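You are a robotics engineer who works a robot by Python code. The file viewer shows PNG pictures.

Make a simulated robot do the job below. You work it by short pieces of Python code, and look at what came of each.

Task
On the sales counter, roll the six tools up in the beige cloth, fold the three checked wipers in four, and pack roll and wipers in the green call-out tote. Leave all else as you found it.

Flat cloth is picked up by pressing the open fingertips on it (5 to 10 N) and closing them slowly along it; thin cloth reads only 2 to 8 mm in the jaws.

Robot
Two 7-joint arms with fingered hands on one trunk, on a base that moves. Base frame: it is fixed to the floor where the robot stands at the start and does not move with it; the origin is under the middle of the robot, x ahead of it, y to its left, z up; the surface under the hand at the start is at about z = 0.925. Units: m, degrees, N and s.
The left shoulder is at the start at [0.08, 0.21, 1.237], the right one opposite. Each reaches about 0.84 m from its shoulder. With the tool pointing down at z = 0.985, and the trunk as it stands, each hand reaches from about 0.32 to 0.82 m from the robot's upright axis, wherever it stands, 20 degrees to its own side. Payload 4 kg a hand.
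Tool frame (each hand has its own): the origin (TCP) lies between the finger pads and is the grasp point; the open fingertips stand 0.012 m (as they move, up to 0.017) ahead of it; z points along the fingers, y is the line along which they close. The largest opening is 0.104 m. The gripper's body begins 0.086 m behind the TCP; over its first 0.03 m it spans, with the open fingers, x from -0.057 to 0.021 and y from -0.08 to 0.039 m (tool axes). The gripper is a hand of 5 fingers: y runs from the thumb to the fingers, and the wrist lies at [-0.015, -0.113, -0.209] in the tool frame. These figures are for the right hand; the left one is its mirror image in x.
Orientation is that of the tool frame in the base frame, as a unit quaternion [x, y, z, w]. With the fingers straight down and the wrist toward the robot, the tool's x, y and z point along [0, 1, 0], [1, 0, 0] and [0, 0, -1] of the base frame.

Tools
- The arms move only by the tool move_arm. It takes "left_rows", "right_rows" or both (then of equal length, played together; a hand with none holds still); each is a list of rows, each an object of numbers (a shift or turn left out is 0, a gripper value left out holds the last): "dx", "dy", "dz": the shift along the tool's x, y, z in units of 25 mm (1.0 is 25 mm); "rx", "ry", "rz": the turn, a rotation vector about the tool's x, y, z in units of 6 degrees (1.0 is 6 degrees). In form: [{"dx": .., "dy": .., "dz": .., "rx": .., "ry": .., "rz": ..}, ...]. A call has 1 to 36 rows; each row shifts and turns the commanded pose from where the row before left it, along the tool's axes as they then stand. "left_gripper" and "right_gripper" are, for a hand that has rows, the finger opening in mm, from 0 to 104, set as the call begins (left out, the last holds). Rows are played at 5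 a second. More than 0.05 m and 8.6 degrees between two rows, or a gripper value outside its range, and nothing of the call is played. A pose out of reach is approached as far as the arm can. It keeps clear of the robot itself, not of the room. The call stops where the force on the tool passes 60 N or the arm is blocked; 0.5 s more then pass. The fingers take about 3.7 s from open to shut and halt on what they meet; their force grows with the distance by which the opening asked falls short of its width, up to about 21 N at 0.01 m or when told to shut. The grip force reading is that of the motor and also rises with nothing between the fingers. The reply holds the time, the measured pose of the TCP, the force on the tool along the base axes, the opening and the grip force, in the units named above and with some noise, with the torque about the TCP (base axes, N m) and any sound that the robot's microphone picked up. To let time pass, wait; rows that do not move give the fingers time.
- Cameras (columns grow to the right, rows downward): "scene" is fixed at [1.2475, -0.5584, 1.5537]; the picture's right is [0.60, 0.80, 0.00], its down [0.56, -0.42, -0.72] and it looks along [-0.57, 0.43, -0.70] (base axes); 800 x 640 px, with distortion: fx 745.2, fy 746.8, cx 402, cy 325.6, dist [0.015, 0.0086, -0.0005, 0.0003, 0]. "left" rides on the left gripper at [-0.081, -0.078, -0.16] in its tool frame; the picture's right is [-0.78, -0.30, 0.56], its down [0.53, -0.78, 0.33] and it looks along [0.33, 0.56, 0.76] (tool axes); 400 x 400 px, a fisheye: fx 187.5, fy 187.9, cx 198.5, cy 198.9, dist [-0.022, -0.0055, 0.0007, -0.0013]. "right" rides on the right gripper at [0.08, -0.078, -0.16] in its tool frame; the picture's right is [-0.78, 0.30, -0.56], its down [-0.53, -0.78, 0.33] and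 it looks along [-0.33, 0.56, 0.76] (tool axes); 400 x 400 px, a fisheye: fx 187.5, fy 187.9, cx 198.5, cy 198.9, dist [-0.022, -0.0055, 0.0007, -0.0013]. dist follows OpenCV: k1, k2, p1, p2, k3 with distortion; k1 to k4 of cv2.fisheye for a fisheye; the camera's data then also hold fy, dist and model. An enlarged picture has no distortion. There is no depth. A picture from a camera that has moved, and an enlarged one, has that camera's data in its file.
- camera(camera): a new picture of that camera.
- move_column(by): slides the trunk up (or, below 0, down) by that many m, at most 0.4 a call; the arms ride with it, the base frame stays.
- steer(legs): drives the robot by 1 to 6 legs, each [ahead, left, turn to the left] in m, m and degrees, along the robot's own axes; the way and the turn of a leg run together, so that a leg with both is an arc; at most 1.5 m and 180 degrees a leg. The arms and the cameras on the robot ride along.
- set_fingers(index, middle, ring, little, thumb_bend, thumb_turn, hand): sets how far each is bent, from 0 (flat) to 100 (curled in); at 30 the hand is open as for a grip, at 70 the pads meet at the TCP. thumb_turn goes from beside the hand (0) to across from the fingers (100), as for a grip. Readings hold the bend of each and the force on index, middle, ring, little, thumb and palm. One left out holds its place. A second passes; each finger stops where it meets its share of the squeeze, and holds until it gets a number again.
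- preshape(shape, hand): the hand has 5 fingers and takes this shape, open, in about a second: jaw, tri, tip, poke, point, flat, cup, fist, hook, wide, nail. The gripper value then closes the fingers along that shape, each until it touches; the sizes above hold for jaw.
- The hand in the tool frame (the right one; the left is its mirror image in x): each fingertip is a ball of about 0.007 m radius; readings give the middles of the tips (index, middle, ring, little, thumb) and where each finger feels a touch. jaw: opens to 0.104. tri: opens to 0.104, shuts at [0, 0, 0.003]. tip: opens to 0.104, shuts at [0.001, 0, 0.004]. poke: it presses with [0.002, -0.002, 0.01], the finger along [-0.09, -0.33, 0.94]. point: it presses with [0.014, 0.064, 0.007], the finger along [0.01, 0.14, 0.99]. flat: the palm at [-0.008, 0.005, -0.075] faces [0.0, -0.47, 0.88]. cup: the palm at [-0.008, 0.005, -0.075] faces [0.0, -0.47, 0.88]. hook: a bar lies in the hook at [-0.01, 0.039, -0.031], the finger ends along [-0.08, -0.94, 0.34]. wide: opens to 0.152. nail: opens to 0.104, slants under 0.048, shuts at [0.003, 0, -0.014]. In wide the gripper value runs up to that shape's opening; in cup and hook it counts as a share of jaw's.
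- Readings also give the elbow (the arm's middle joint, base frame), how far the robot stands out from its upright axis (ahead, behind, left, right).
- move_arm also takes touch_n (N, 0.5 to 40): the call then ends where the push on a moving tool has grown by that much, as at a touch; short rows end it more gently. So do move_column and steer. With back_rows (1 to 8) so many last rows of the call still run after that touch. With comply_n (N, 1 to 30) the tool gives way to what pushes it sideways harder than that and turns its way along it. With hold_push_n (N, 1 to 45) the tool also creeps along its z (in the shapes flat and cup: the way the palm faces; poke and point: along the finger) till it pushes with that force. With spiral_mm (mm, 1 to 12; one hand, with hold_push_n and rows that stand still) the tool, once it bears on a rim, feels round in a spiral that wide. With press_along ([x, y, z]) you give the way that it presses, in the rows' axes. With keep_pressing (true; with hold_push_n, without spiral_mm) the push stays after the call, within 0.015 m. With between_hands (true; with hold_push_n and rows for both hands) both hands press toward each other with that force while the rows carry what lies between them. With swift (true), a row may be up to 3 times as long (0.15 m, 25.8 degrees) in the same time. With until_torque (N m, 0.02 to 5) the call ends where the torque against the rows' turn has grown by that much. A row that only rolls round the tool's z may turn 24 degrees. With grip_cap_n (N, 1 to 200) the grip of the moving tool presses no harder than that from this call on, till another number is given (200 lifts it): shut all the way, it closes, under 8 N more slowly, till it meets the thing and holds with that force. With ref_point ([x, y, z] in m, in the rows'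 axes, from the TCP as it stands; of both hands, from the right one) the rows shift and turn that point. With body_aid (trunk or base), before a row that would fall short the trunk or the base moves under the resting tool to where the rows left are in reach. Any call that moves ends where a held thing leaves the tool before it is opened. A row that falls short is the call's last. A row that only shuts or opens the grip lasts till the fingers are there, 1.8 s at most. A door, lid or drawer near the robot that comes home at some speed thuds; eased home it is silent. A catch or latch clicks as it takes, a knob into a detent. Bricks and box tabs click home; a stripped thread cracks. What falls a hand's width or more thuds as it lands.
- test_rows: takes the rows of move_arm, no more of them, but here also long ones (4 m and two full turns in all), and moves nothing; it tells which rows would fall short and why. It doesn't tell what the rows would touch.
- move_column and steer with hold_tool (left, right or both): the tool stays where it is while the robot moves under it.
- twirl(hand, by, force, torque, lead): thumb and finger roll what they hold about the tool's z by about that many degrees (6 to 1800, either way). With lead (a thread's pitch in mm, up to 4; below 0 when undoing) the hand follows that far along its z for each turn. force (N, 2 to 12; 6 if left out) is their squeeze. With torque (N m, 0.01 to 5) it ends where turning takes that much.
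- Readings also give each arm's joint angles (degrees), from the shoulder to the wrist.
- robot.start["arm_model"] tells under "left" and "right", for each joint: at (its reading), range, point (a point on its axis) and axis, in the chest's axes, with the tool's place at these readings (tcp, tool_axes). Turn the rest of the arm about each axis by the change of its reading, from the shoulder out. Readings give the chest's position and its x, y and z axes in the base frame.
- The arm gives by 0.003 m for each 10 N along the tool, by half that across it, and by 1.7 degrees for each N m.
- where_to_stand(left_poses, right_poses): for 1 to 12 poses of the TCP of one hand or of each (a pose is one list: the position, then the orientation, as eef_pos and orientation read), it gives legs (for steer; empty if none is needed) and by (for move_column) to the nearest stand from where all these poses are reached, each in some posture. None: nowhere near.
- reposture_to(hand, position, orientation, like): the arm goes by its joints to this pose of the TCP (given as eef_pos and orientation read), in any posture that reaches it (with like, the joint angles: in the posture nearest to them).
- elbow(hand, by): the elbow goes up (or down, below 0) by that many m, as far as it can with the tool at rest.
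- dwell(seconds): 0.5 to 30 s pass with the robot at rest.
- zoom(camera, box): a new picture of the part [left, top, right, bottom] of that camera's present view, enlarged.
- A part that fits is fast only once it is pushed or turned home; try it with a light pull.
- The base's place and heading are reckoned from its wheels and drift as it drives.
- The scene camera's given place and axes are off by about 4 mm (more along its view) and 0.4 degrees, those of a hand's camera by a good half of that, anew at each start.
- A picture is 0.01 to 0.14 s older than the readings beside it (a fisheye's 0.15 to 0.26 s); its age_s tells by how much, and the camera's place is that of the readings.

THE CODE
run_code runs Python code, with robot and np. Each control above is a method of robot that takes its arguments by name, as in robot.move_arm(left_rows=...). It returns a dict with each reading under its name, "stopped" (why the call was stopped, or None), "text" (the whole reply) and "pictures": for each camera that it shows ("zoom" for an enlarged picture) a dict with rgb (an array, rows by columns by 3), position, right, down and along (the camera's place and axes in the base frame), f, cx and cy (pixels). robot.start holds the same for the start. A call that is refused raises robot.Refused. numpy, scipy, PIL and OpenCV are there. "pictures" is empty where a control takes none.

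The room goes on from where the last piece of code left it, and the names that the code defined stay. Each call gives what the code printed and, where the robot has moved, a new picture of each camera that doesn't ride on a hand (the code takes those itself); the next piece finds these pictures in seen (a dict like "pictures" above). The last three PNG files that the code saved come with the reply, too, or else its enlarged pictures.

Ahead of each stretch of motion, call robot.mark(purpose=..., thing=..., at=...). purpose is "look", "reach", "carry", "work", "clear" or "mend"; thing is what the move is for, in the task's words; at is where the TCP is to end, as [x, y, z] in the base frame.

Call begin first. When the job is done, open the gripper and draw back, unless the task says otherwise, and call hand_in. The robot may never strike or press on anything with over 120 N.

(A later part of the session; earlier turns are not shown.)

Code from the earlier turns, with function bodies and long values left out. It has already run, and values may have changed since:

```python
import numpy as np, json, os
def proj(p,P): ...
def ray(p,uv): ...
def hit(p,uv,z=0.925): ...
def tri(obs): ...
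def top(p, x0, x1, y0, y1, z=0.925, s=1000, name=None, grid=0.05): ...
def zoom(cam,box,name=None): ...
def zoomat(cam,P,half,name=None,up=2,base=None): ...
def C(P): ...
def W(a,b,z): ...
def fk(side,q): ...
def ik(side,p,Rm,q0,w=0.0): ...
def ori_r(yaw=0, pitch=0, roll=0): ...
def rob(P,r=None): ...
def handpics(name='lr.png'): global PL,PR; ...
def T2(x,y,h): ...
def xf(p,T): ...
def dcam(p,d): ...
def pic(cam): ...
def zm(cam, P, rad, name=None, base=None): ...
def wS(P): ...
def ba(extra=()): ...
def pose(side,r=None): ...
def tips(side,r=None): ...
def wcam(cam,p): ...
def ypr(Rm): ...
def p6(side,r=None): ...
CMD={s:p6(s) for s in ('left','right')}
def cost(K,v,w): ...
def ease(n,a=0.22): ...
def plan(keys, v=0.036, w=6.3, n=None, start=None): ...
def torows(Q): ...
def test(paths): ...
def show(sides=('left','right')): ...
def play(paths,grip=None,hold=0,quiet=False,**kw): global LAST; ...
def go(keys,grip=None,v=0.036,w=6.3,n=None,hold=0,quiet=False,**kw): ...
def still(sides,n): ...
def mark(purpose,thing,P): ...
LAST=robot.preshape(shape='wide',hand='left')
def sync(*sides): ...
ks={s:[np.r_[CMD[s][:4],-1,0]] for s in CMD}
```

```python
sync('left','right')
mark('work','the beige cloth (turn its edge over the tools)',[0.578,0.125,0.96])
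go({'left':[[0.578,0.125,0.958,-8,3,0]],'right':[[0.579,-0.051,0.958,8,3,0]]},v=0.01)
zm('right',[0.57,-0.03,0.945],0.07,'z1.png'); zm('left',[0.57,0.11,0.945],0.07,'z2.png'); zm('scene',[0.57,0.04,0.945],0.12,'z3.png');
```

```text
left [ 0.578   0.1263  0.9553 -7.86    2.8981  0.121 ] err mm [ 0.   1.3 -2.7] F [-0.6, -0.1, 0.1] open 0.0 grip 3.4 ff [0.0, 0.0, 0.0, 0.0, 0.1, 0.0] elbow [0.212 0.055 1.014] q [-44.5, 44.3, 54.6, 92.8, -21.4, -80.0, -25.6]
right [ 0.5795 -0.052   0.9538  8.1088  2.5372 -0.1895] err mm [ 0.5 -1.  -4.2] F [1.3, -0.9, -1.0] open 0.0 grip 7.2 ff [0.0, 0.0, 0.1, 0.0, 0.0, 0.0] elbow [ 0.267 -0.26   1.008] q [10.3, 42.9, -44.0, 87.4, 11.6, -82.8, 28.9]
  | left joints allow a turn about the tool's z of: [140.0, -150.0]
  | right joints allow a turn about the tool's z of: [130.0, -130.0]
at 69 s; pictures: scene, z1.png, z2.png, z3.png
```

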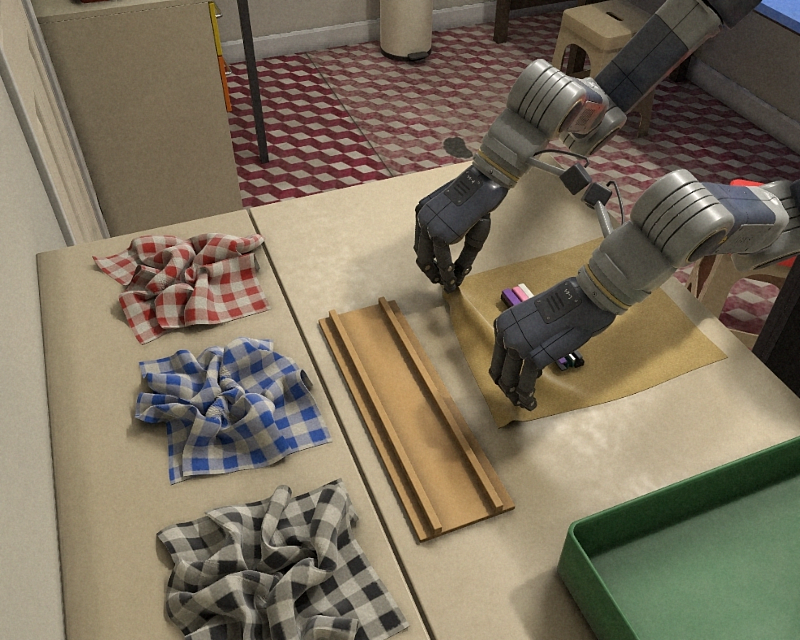

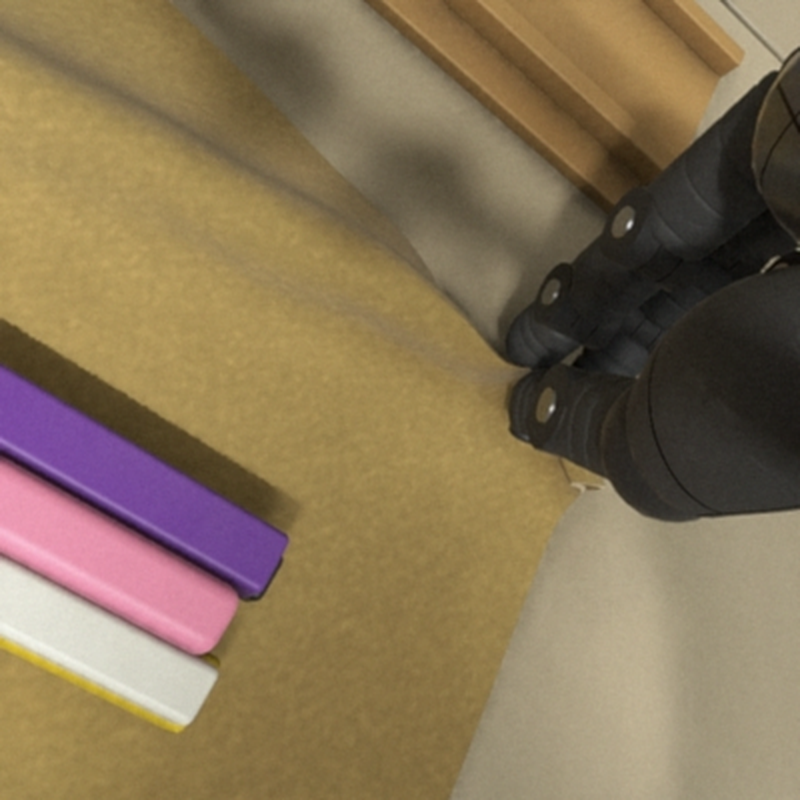

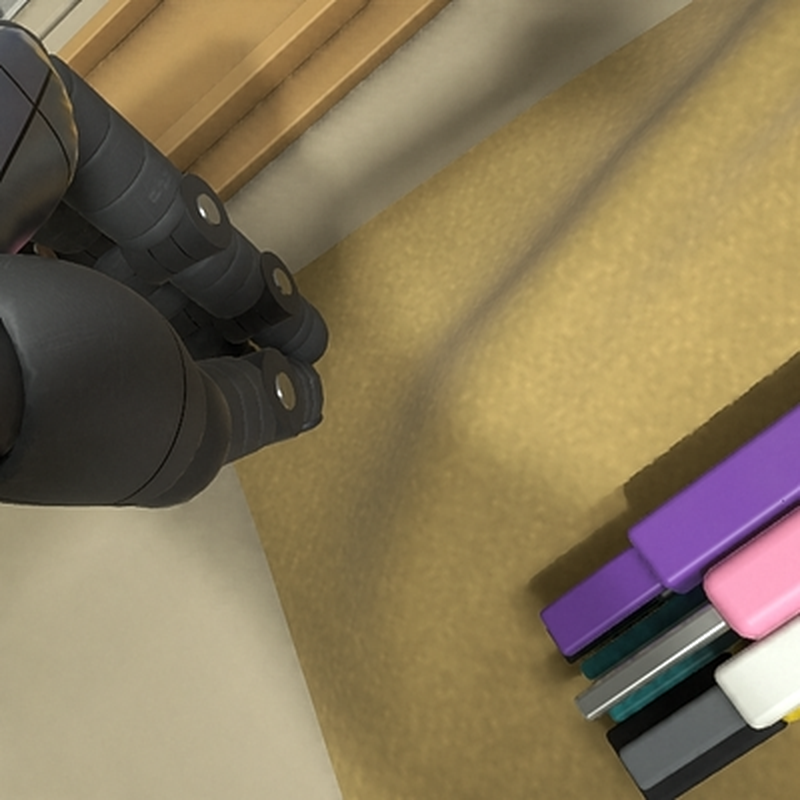

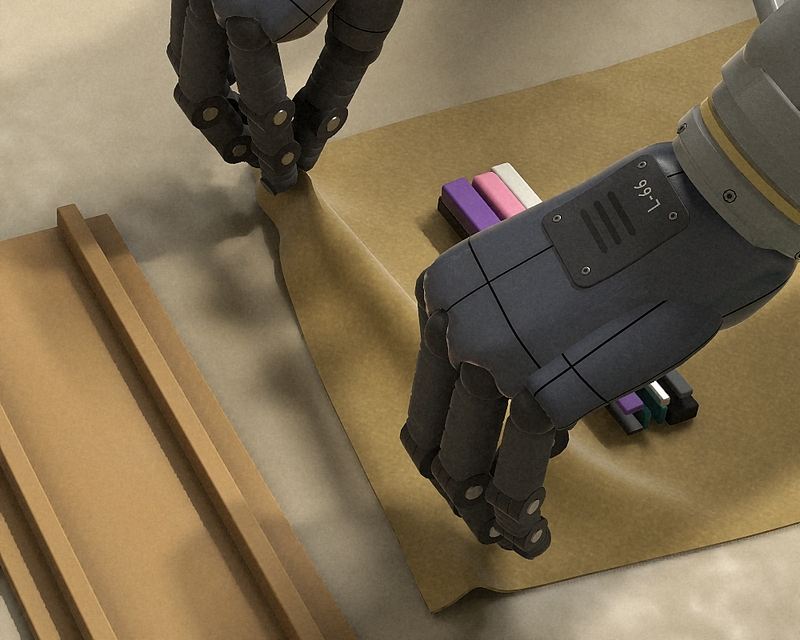

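```python
sync('left','right')
top(zm('scene',[0.56,0.08,0.925],0.13),0.48,0.66,-0.1,0.2,z=0.9275,s=4000,name='t_s.png',grid=0.02);
```

```text
at 71 s; pictures: t_s.png
```

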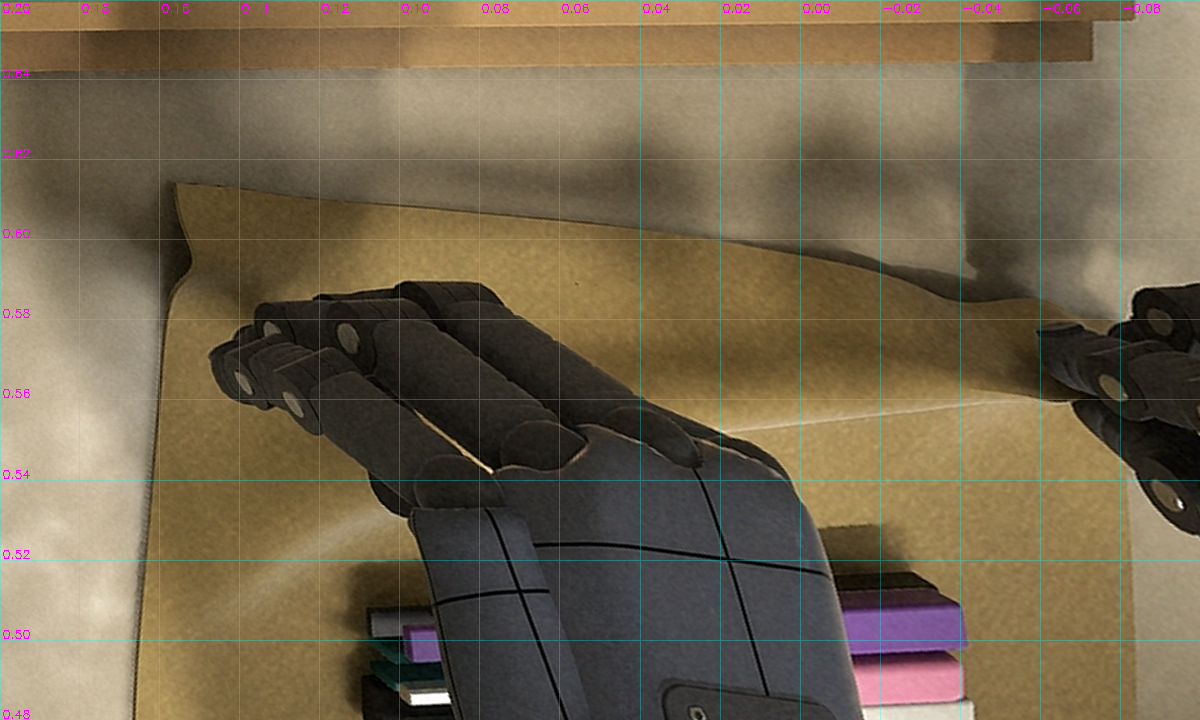

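```python
mark('mend','the beige cloth (pinch its left corner again)',[0.576,0.124,0.937])
go({'left':[[0.577,0.125,0.955,-8,2.5,0]]},n=3,hold=3,grip={'left':40},quiet=True)
go({'left':[[0.5765,0.124,0.937,-8,2.5,0]]},v=0.008,quiet=True)
play(still(['left'],3),hold_push_n=7)
print(tips('left'))
play(still(['left'],12),grip={'left':0},hold_push_n=7,grip_cap_n=7)
print(tips('left'))
zm('left',[0.57,0.11,0.935],0.06,'z2.png'); zm('scene',[0.57,0.11,0.935],0.07,'z3.png');
```

```text
left [ 0.5764  0.1236  0.9388 -8.3201  2.6546 -0.3861] err mm [-0.1 -0.4  1.8] F [-0.3, -0.1, 6.7] open 0.0392 grip 0.0 ff [0.0, 0.0, 0.0, 0.0, 1.2, 0.1] elbow [0.205 0.059 1.008] q [-45.0, 42.3, 55.4, 91.7, -19.5, -78.1, -25.3]
  | left_touch: [-, -, -, -, [-0.0019, -0.0312, 0.012]]
  | left joints allow a turn about the tool's z of: [140.0, -150.0]
[[0.6029 0.1143 0.936 ]
 [0.6051 0.1306 0.9359]
 [0.6066 0.1459 0.9401]
 [0.6115 0.1628 0.9517]
 [0.5493 0.1279 0.9343]]
left [ 0.5762  0.1232  0.9388 -8.4299  2.902  -0.4489] err mm [-0.3 -0.8  1.8] F [-1.1, 1.8, 6.9] open 0.0 grip 6.8 ff [0.0, 0.1, 0.0, 0.0, 0.1, 0.0] elbow [0.205 0.06  1.007] q [-45.0, 42.1, 55.5, 91.8, -19.2, -77.9, -25.3]
  | left joints allow a turn about the tool's z of: [140.0, -150.0]
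[[0.5772 0.1173 0.9349]
 [0.5769 0.1327 0.9344]
 [0.5792 0.1493 0.9395]
 [0.5846 0.1654 0.9506]
 [0.5686 0.1253 0.9347]]
at 78 s; pictures: scene, z2.png, z3.png
```

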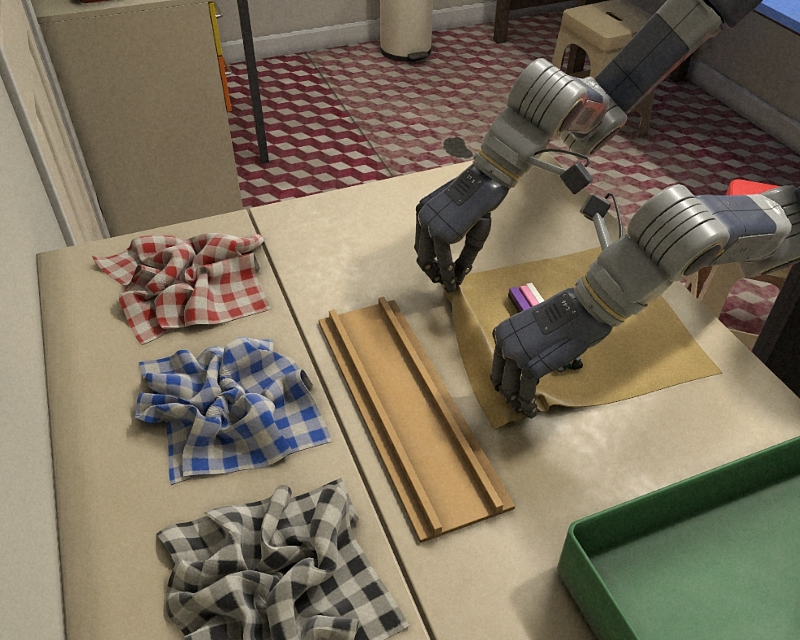

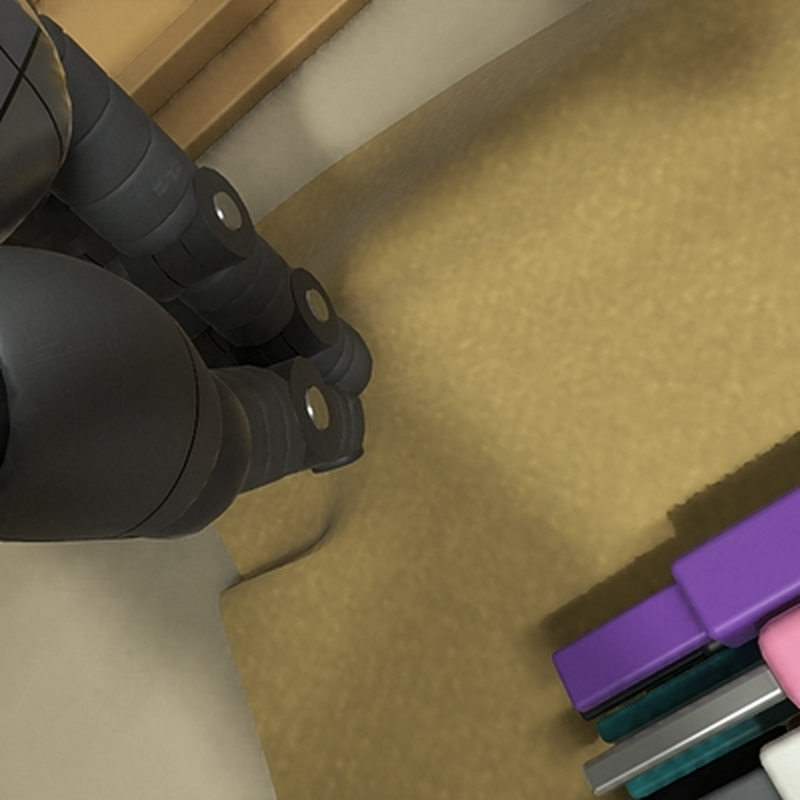

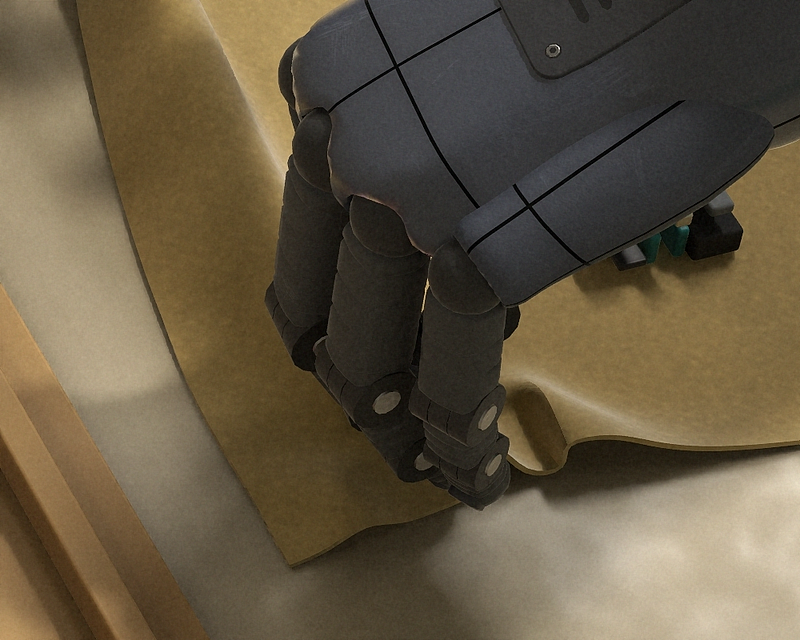

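```python
def lvl(side):
    tp=tips(side); return (tp[0,2]+tp[1,2])/2-tp[4,2]
go({'left':[[0.578,0.124,0.953,-8,1.0,0]]},n=3,hold=4,grip={'left':44})
sync('left'); print(lvl('left'),LAST['left_fingertips'])
top(zm('scene',[0.56,0.08,0.925],0.13),0.46,0.66,-0.1,0.2,z=0.9275,s=4000,name='t_s.png',grid=0.02);
zm('left',[0.57,0.11,0.935],0.07,'z2.png'); zm('right',[0.56,0.03,0.935],0.08,'z3.png');
```

```text
left [ 0.578   0.1233  0.9503 -8.44    0.9675 -0.1495] err mm [ 0.  -0.7 -2.7] F [-0.5, 0.8, 0.3] open 0.0431 grip 0.1 ff [0.1, 0.0, 0.0, 0.0, 0.1, 0.0] elbow [0.216 0.056 1.016] q [-43.5, 44.8, 53.7, 90.9, -21.9, -81.1, -25.3]
  | left joints allow a turn about the tool's z of: [130.0, -140.0]
-0.0005277113975182823 [[-0.0057, 0.0287, 0.0044], [0.0101, 0.0291, 0.004], [0.0279, 0.0292, -0.0005], [0.0429, 0.0319, -0.012], [-0.0006, -0.0291, 0.0027]]
at 80 s; pictures: scene, t_s.png, z2.png, z3.png
```

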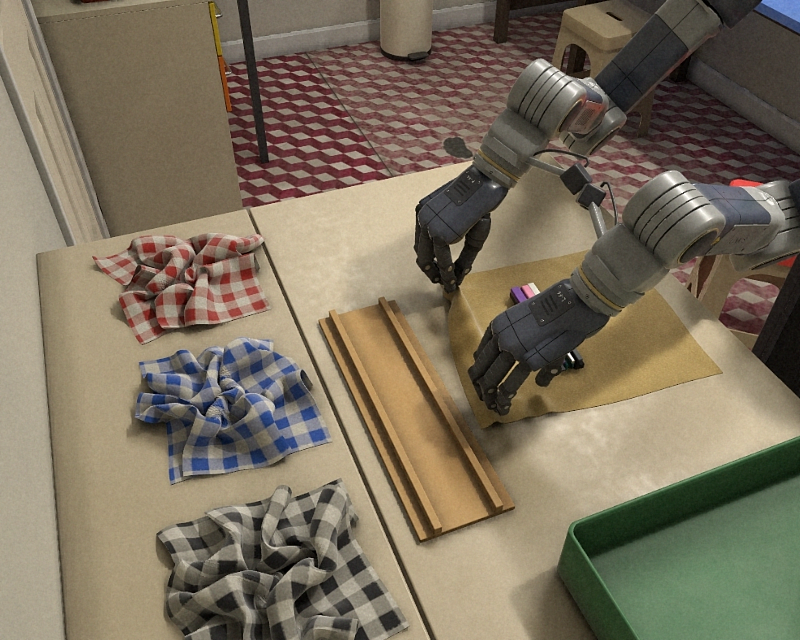

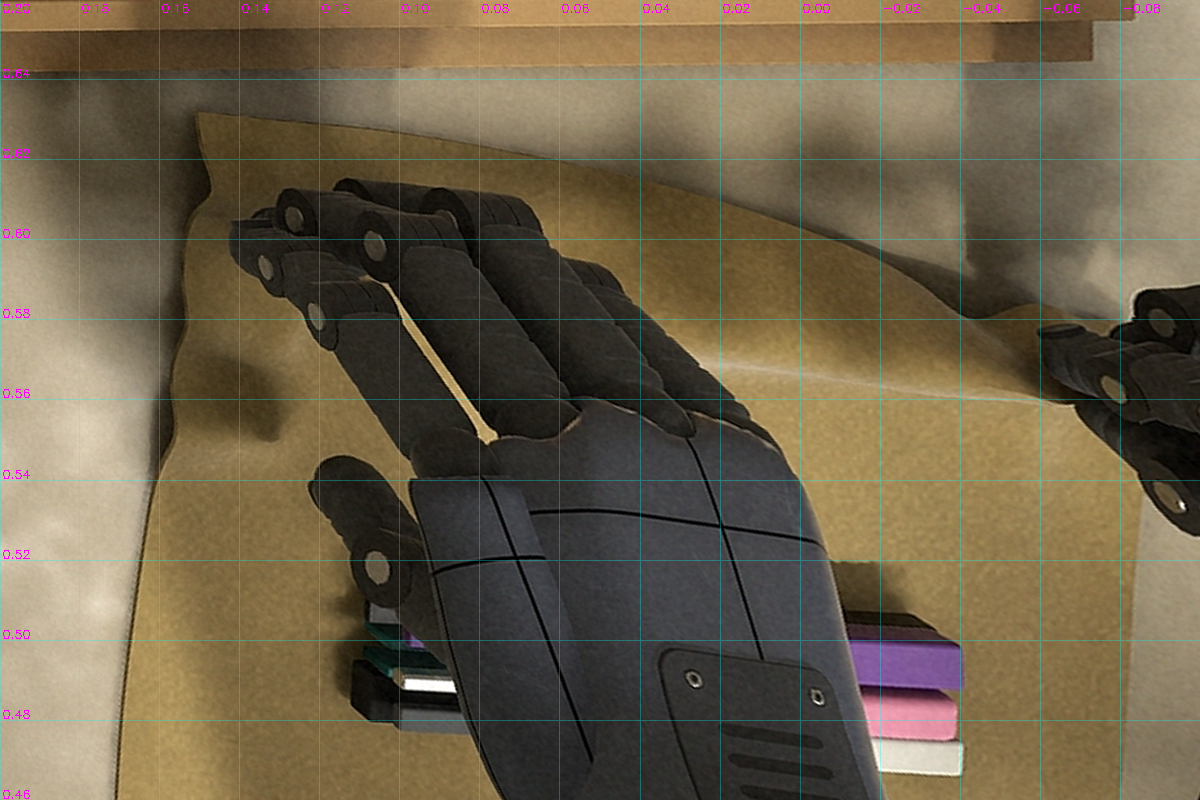

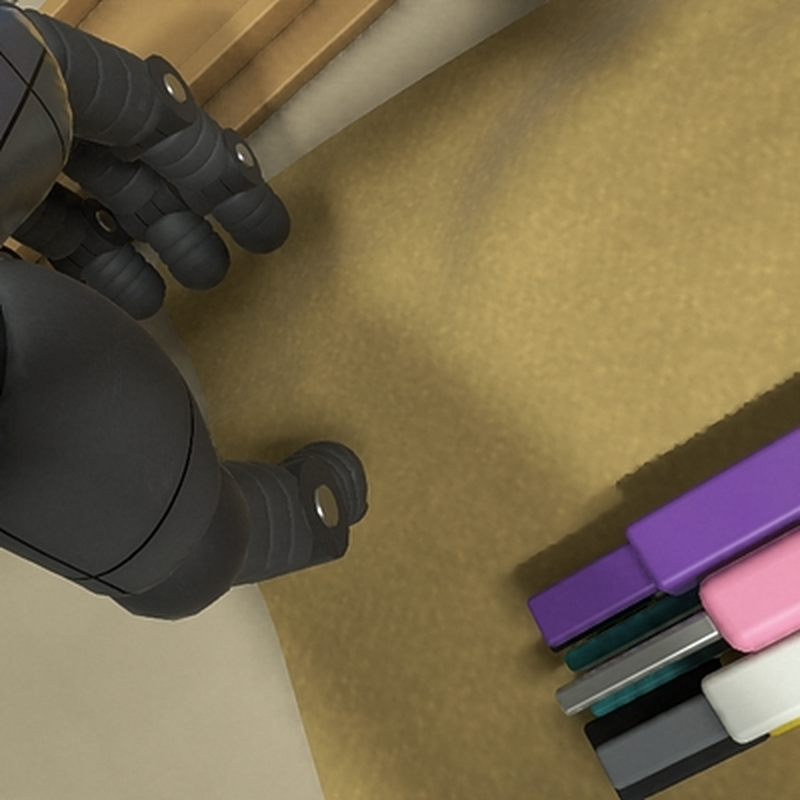

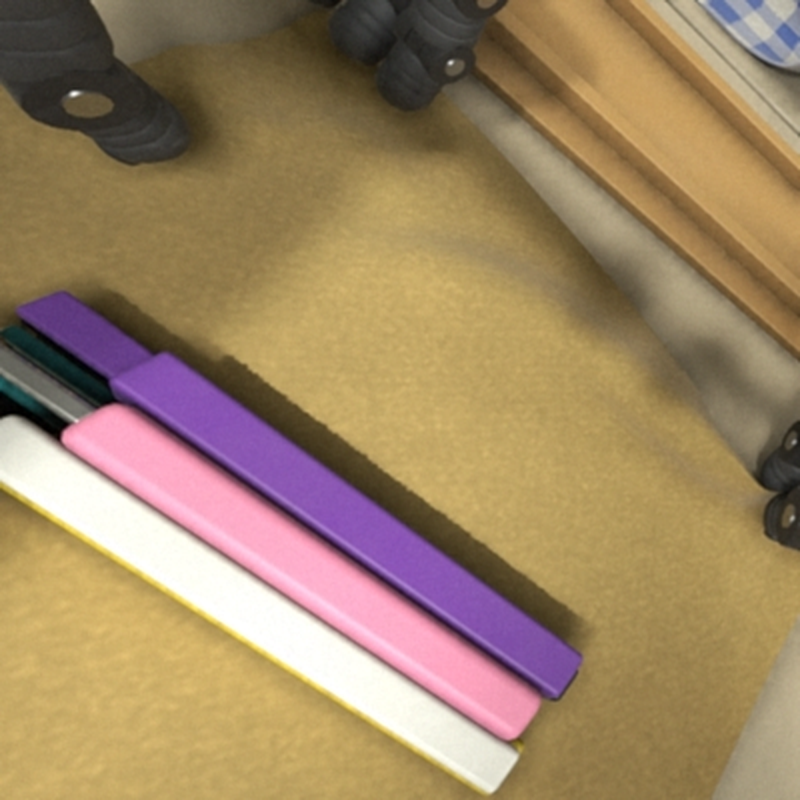

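```python
mark('mend','the beige cloth (pinch its left corner again)',[0.591,0.119,0.937])
go({'left':[[0.589,0.12,0.946,-8,1.4,0],[0.591,0.119,0.9375,-8,1.4,0]]},v=0.008,quiet=True)
play(still(['left'],4),hold_push_n=10)
print(tips('left'),lvl('left'),LAST['left_moment'])
```

```text
left [ 0.5913  0.1182  0.9383 -7.8547  1.3264 -0.1984] err mm [ 0.3 -0.8  0.8] F [-0.8, 0.5, 9.9] open 0.0436 grip 0.1 ff [0.1, 0.0, 0.0, 0.0, 0.8, 0.0] elbow [0.219 0.058 1.017] q [-42.6, 45.0, 53.3, 86.8, -21.9, -77.4, -23.8]
  | left_touch: [-, -, -, -, [-0.0027, -0.0333, 0.0119]]
  | left joints allow a turn about the tool's z of: [120.0, -130.0]
[[0.6191 0.1086 0.9346]
 [0.6216 0.1242 0.9349]
 [0.624  0.1419 0.9394]
 [0.6285 0.1564 0.9509]
 [0.5617 0.1232 0.9347]] 6.163569427419802e-05 [0.28, -0.24, 0.1]
at 82 s; pictures: scene
```

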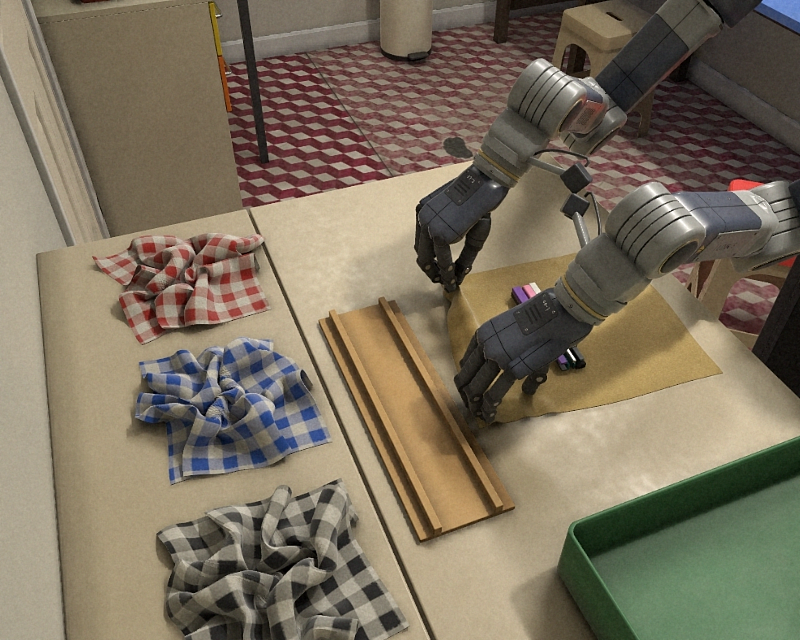

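```python
play(still(['left'],12),grip={'left':0},hold_push_n=9,grip_cap_n=7.5)
print(tips('left'))
zm('left',[0.58,0.11,0.935],0.06,'z2.png'); zm('right',[0.56,0.04,0.935],0.09,'z3.png');
top(zm('scene',[0.54,0.06,0.925],0.14),0.44,0.66,-0.1,0.2,z=0.9275,s=4000,name='t_s.png',grid=0.02);
```

```text
left [ 0.591   0.1183  0.9381 -7.8549  1.551  -0.1528] err mm [-0.  -0.7  0.6] F [0.2, 1.3, 8.7] open 0.0 grip 7.9 ff [0.1, 0.1, 0.0, 0.0, 1.1, 0.0] elbow [0.218 0.059 1.016] q [-42.7, 44.7, 53.3, 87.0, -21.7, -77.2, -23.7]
  | left_touch: [-, -, -, -, [-0.0036, -0.0128, 0.0117]]
  | left joints allow a turn about the tool's z of: [120.0, -130.0]
[[0.5915 0.1105 0.9339]
 [0.5947 0.1294 0.9341]
 [0.5933 0.1455 0.9365]
 [0.5986 0.1596 0.9499]
 [0.5818 0.1207 0.935 ]]
at 87 s; pictures: scene, z2.png, z3.png, t_s.png
```

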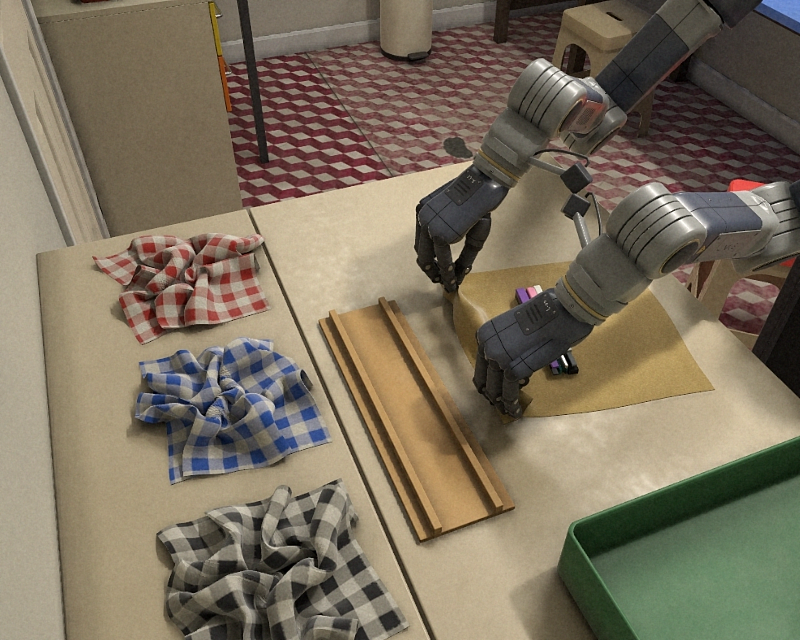

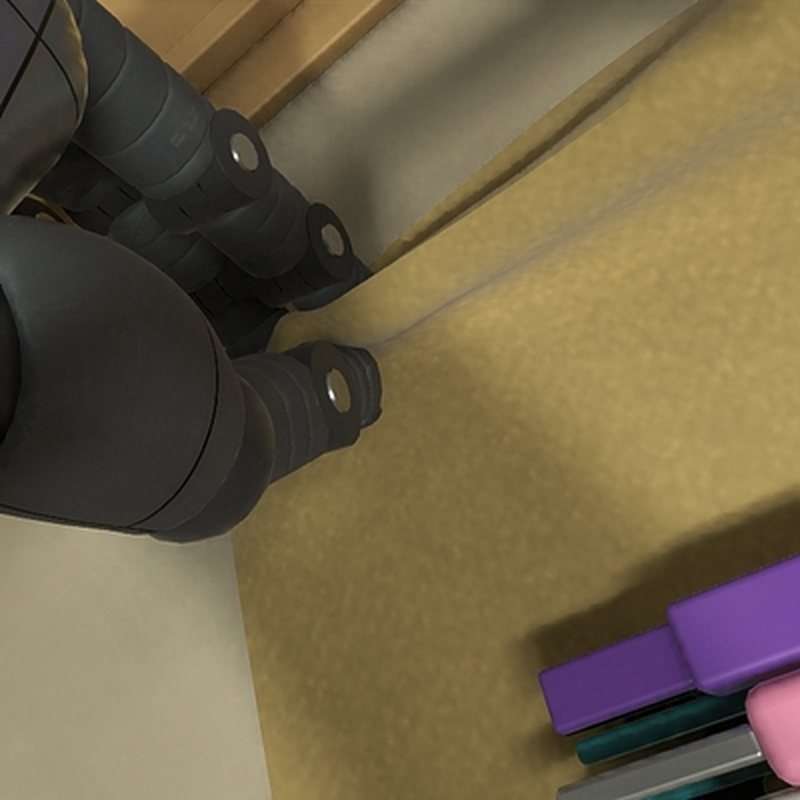

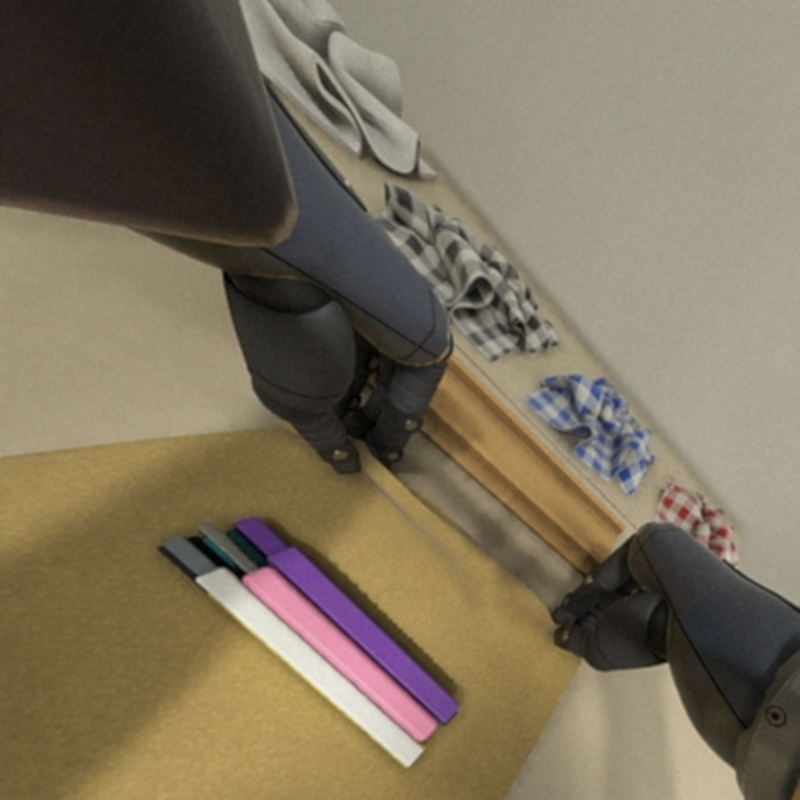

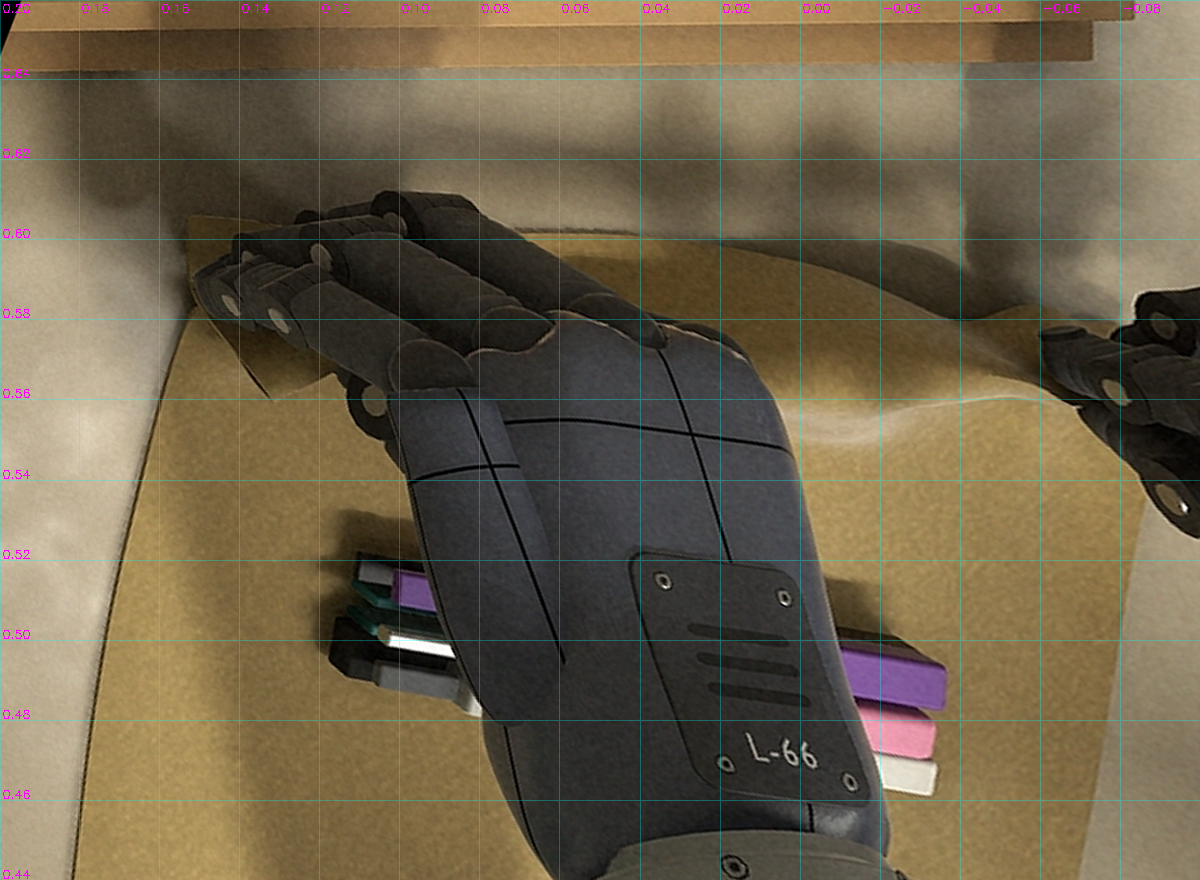

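```python
sync('right'); CMD['left']=p6('left'); CMD['left'][2]-=0.0045
mark('work','the beige cloth (turn its edge over the tools)',[0.488,0.131,0.955])
P=plan({'left':[[0.578,0.120,0.962,-8,6,0],[0.552,0.123,0.981,-8,15,0],[0.520,0.127,0.983,-8,25,0],[0.496,0.130,0.970,-8,32,0],[0.487,0.131,0.955,-8,36,0]],
        'right':[[0.566,-0.050,0.970,8,6,0],[0.532,-0.046,0.990,7,15,0],[0.494,-0.041,0.990,5,25,0],[0.463,-0.037,0.971,4,32,0],[0.451,-0.035,0.952,4,36,0]]},v=0.012,w=3)
test(P)
play(P,grip_cap_n=10)
def views(P,rad=0.1,cams=('scene','left','right')):
    global V
    V={}
    for i,c in enumerate(cams):
        try: V[c]=zm(c,P,rad*(1.3 if c=='scene' else 1),f'z{i+1}.png')
        except Exception as e: print(c,e)
views([0.49,0.04,0.94])
```

```text
every row is in reach
left fingertips at the last pose, as now bent (base frame): [[0.947, -0.037, 0.954], [0.963, -0.044, 0.954], [0.98, -0.047, 0.955], [0.995, -0.048, 0.967], [0.957, -0.031, 0.948]]
right fingertips at the last pose, as now bent (base frame): [[0.808, 0.035, 0.95], [0.792, 0.04, 0.949], [0.776, 0.046, 0.95], [0.762, 0.056, 0.961], [0.803, 0.047, 0.942]]
left [ 0.4873  0.1325  0.9556 -7.9251 35.6477  0.0123] err mm [0.3 1.5 0.6] F [-2.9, 1.3, 0.9] open 0.0 grip 9.8 ff [0.0, 0.0, 0.1, 0.1, 0.0, 0.1] elbow [0.028 0.314 0.962] q [-70.6, -20.6, 49.1, 119.8, -15.9, -38.1, 32.1]
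right [ 0.4515 -0.0338  0.9511  4.1399 36.0371 -0.0541] err mm [ 0.5  1.2 -0.9] F [0.4, -0.7, -0.3] open 0.0 grip 10.1 ff [0.1, 0.1, 0.0, 0.0, 0.0, 0.0] elbow [-0.018 -0.188  0.954] q [22.8, -17.1, -55.1, 116.1, -50.2, -39.7, 35.9]
  | left joints allow a turn about the tool's z of: [50.0, -160.0]
  | right joints allow a turn about the tool's z of: [40.0, -310.0]
at 91 s; pictures: scene, z1.png, z2.png, z3.png
```

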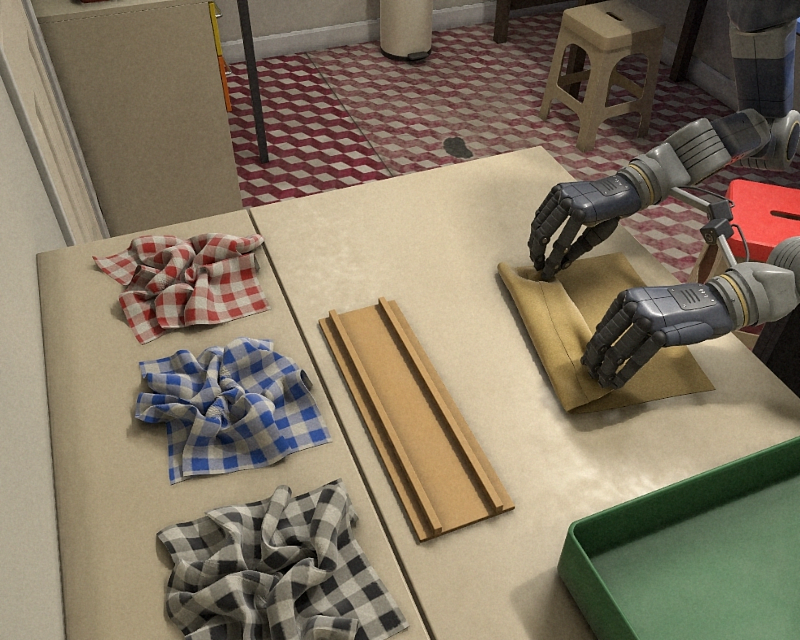

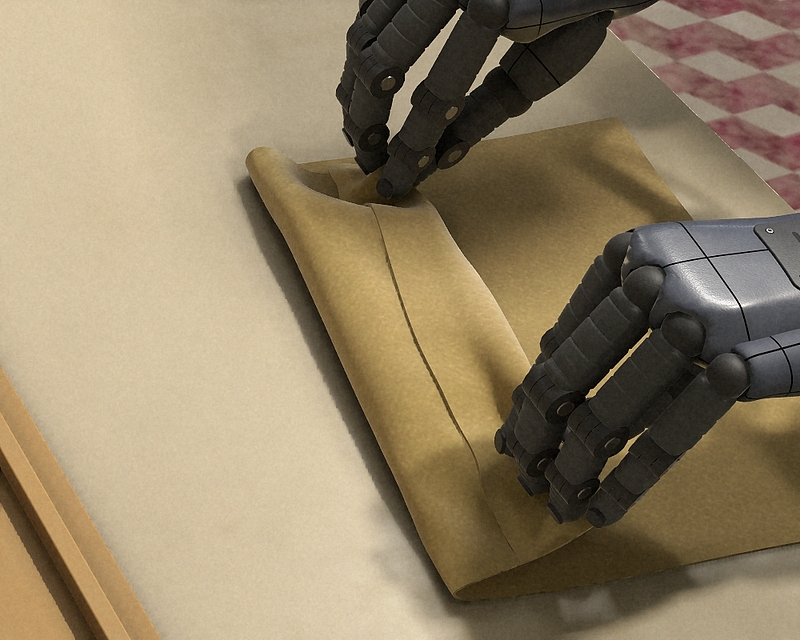

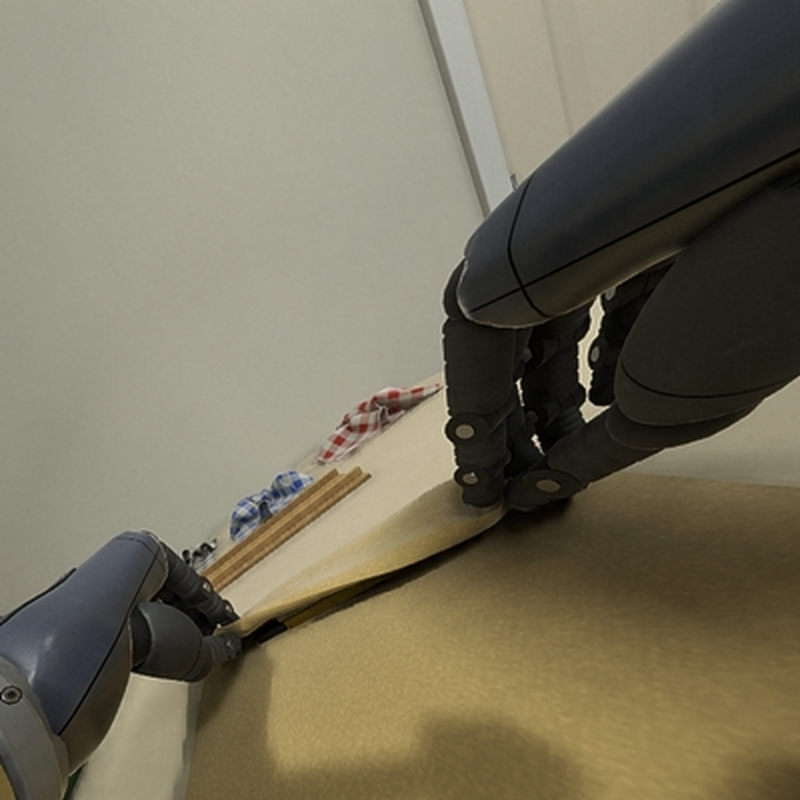

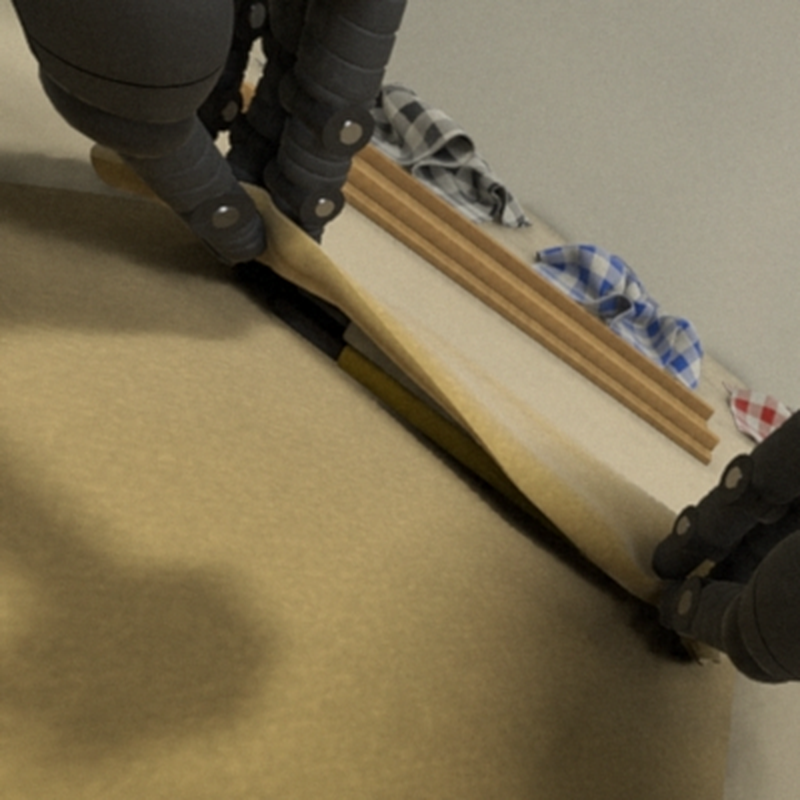

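```python
mark('clear','the beige cloth',[0.43,0.135,1.0])
go({'left':[[0.484,0.1315,0.960,-8,35,0]],'right':[[0.448,-0.035,0.958,4,35,0]]},n=3,hold=2,grip={'left':44,'right':44},quiet=True)
go({'left':[[0.470,0.134,0.975,-8,28,0],[0.42,0.142,1.0,-10,10,0]],'right':[[0.435,-0.035,0.973,4,28,0],[0.395,-0.038,1.0,4,10,0]]},v=0.02,w=5)
views([0.48,0.04,0.94])
```

```text
left [ 0.4209  0.1427  0.9996 -9.9215 10.0132 -0.1279] err mm [ 0.9  0.7 -0.4] F [-0.4, 0.7, -1.1] open 0.0429 grip 0.0 ff [0.0, 0.1, 0.0, 0.0, 0.0, 0.1] elbow [0.1   0.106 0.955] q [-68.8, 21.4, 68.5, 132.8, -7.7, -94.0, -20.5]
right [ 0.3948 -0.0378  0.9983  3.9108 10.3694  0.0935] err mm [-0.2  0.2 -1.7] F [-0.6, -0.9, -0.2] open 0.0438 grip 0.1 ff [0.0, 0.0, 0.0, 0.0, 0.1, 0.0] elbow [ 0.182 -0.249  0.957] q [11.0, 22.9, -60.1, 127.6, -14.7, -105.3, 40.9]
  | left joints allow a turn about the tool's z of: [40.0, -110.0]
  | right joints allow a turn about the tool's z of: [20.0, -260.0]
at 95 s; pictures: scene, z1.png, z2.png, z3.png
```

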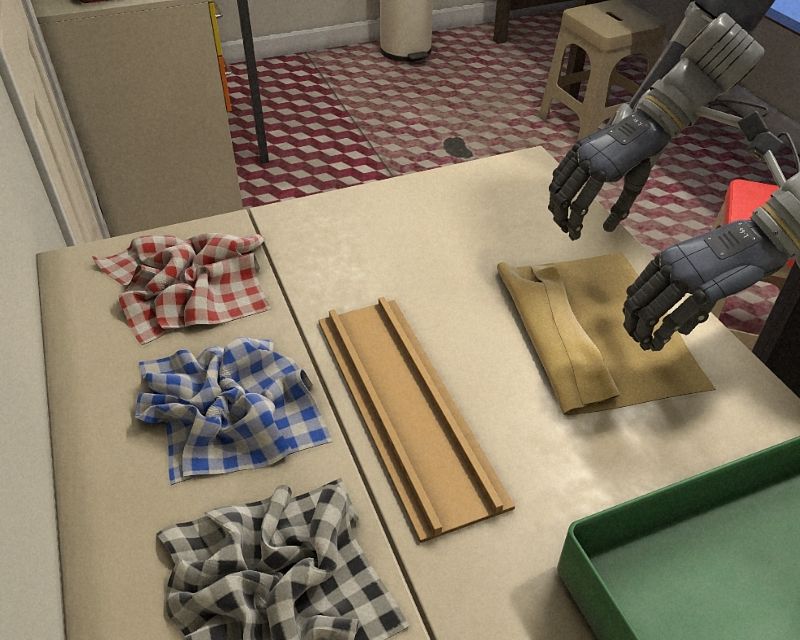

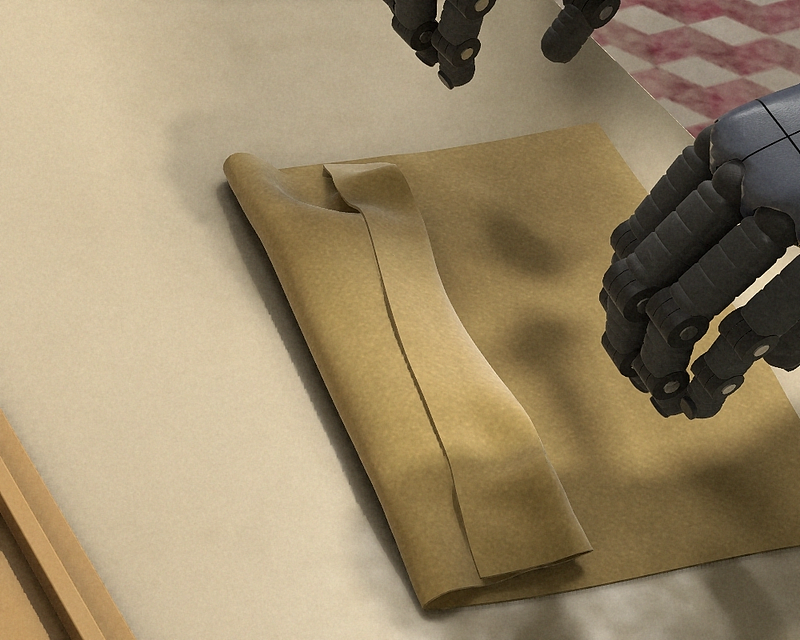

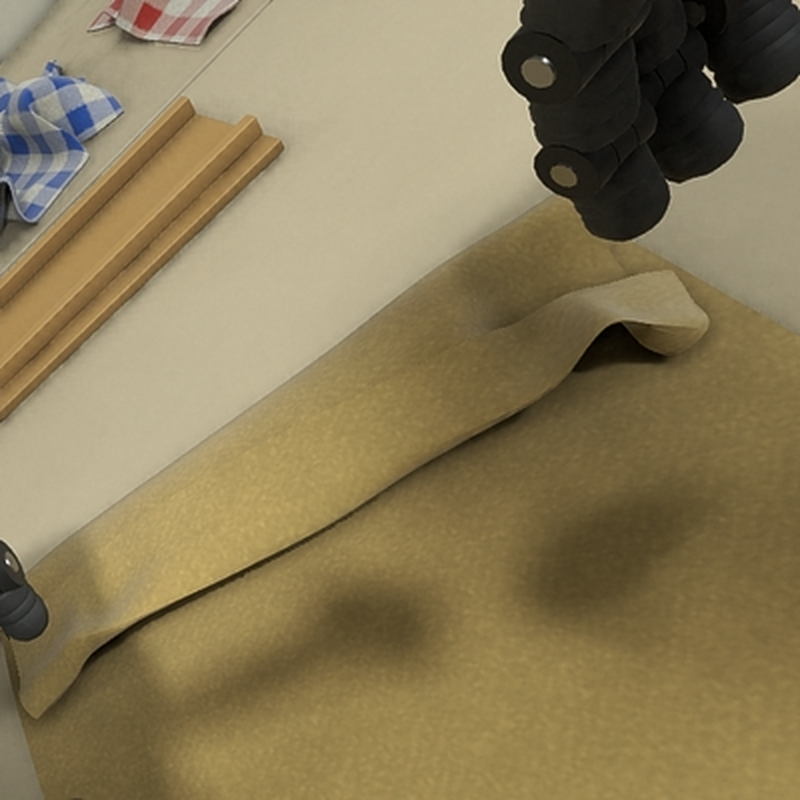

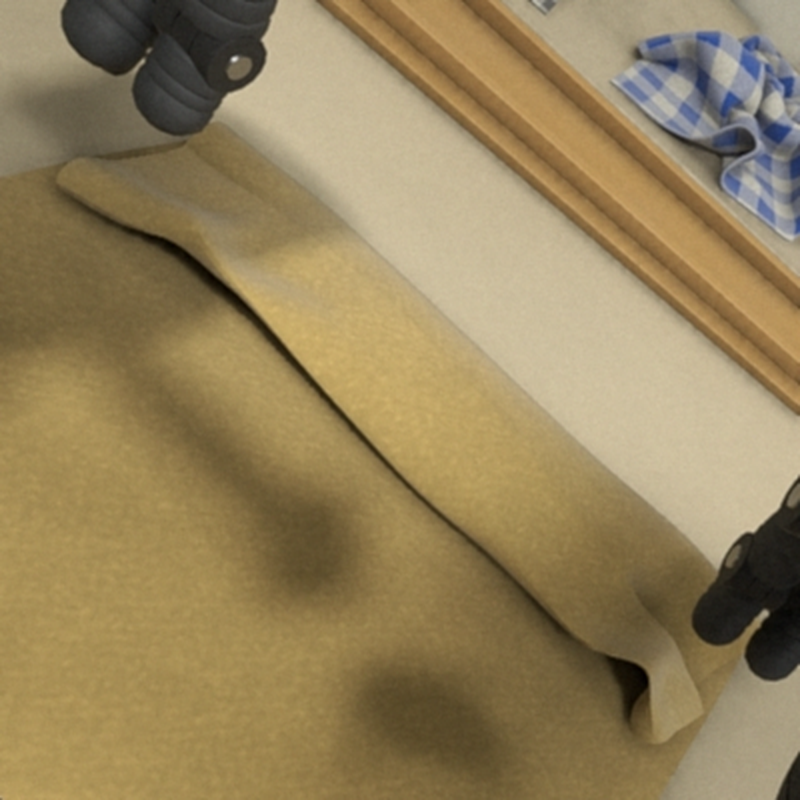

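```python
sync('left','right')
top(zm('scene',[0.44,0.04,0.925],0.17),0.27,0.58,-0.13,0.23,z=0.9275,s=3000,name='z1.png',grid=0.02);
top(zm('left',[0.44,0.04,0.925],0.16),0.27,0.58,-0.13,0.23,z=0.9275,s=3000,name='z2.png',grid=0.02);
top(zm('right',[0.44,0.04,0.925],0.16),0.27,0.58,-0.13,0.23,z=0.9275,s=3000,name='z3.png',grid=0.02);
```

```text
at 95 s; pictures: z1.png, z2.png, z3.png
```

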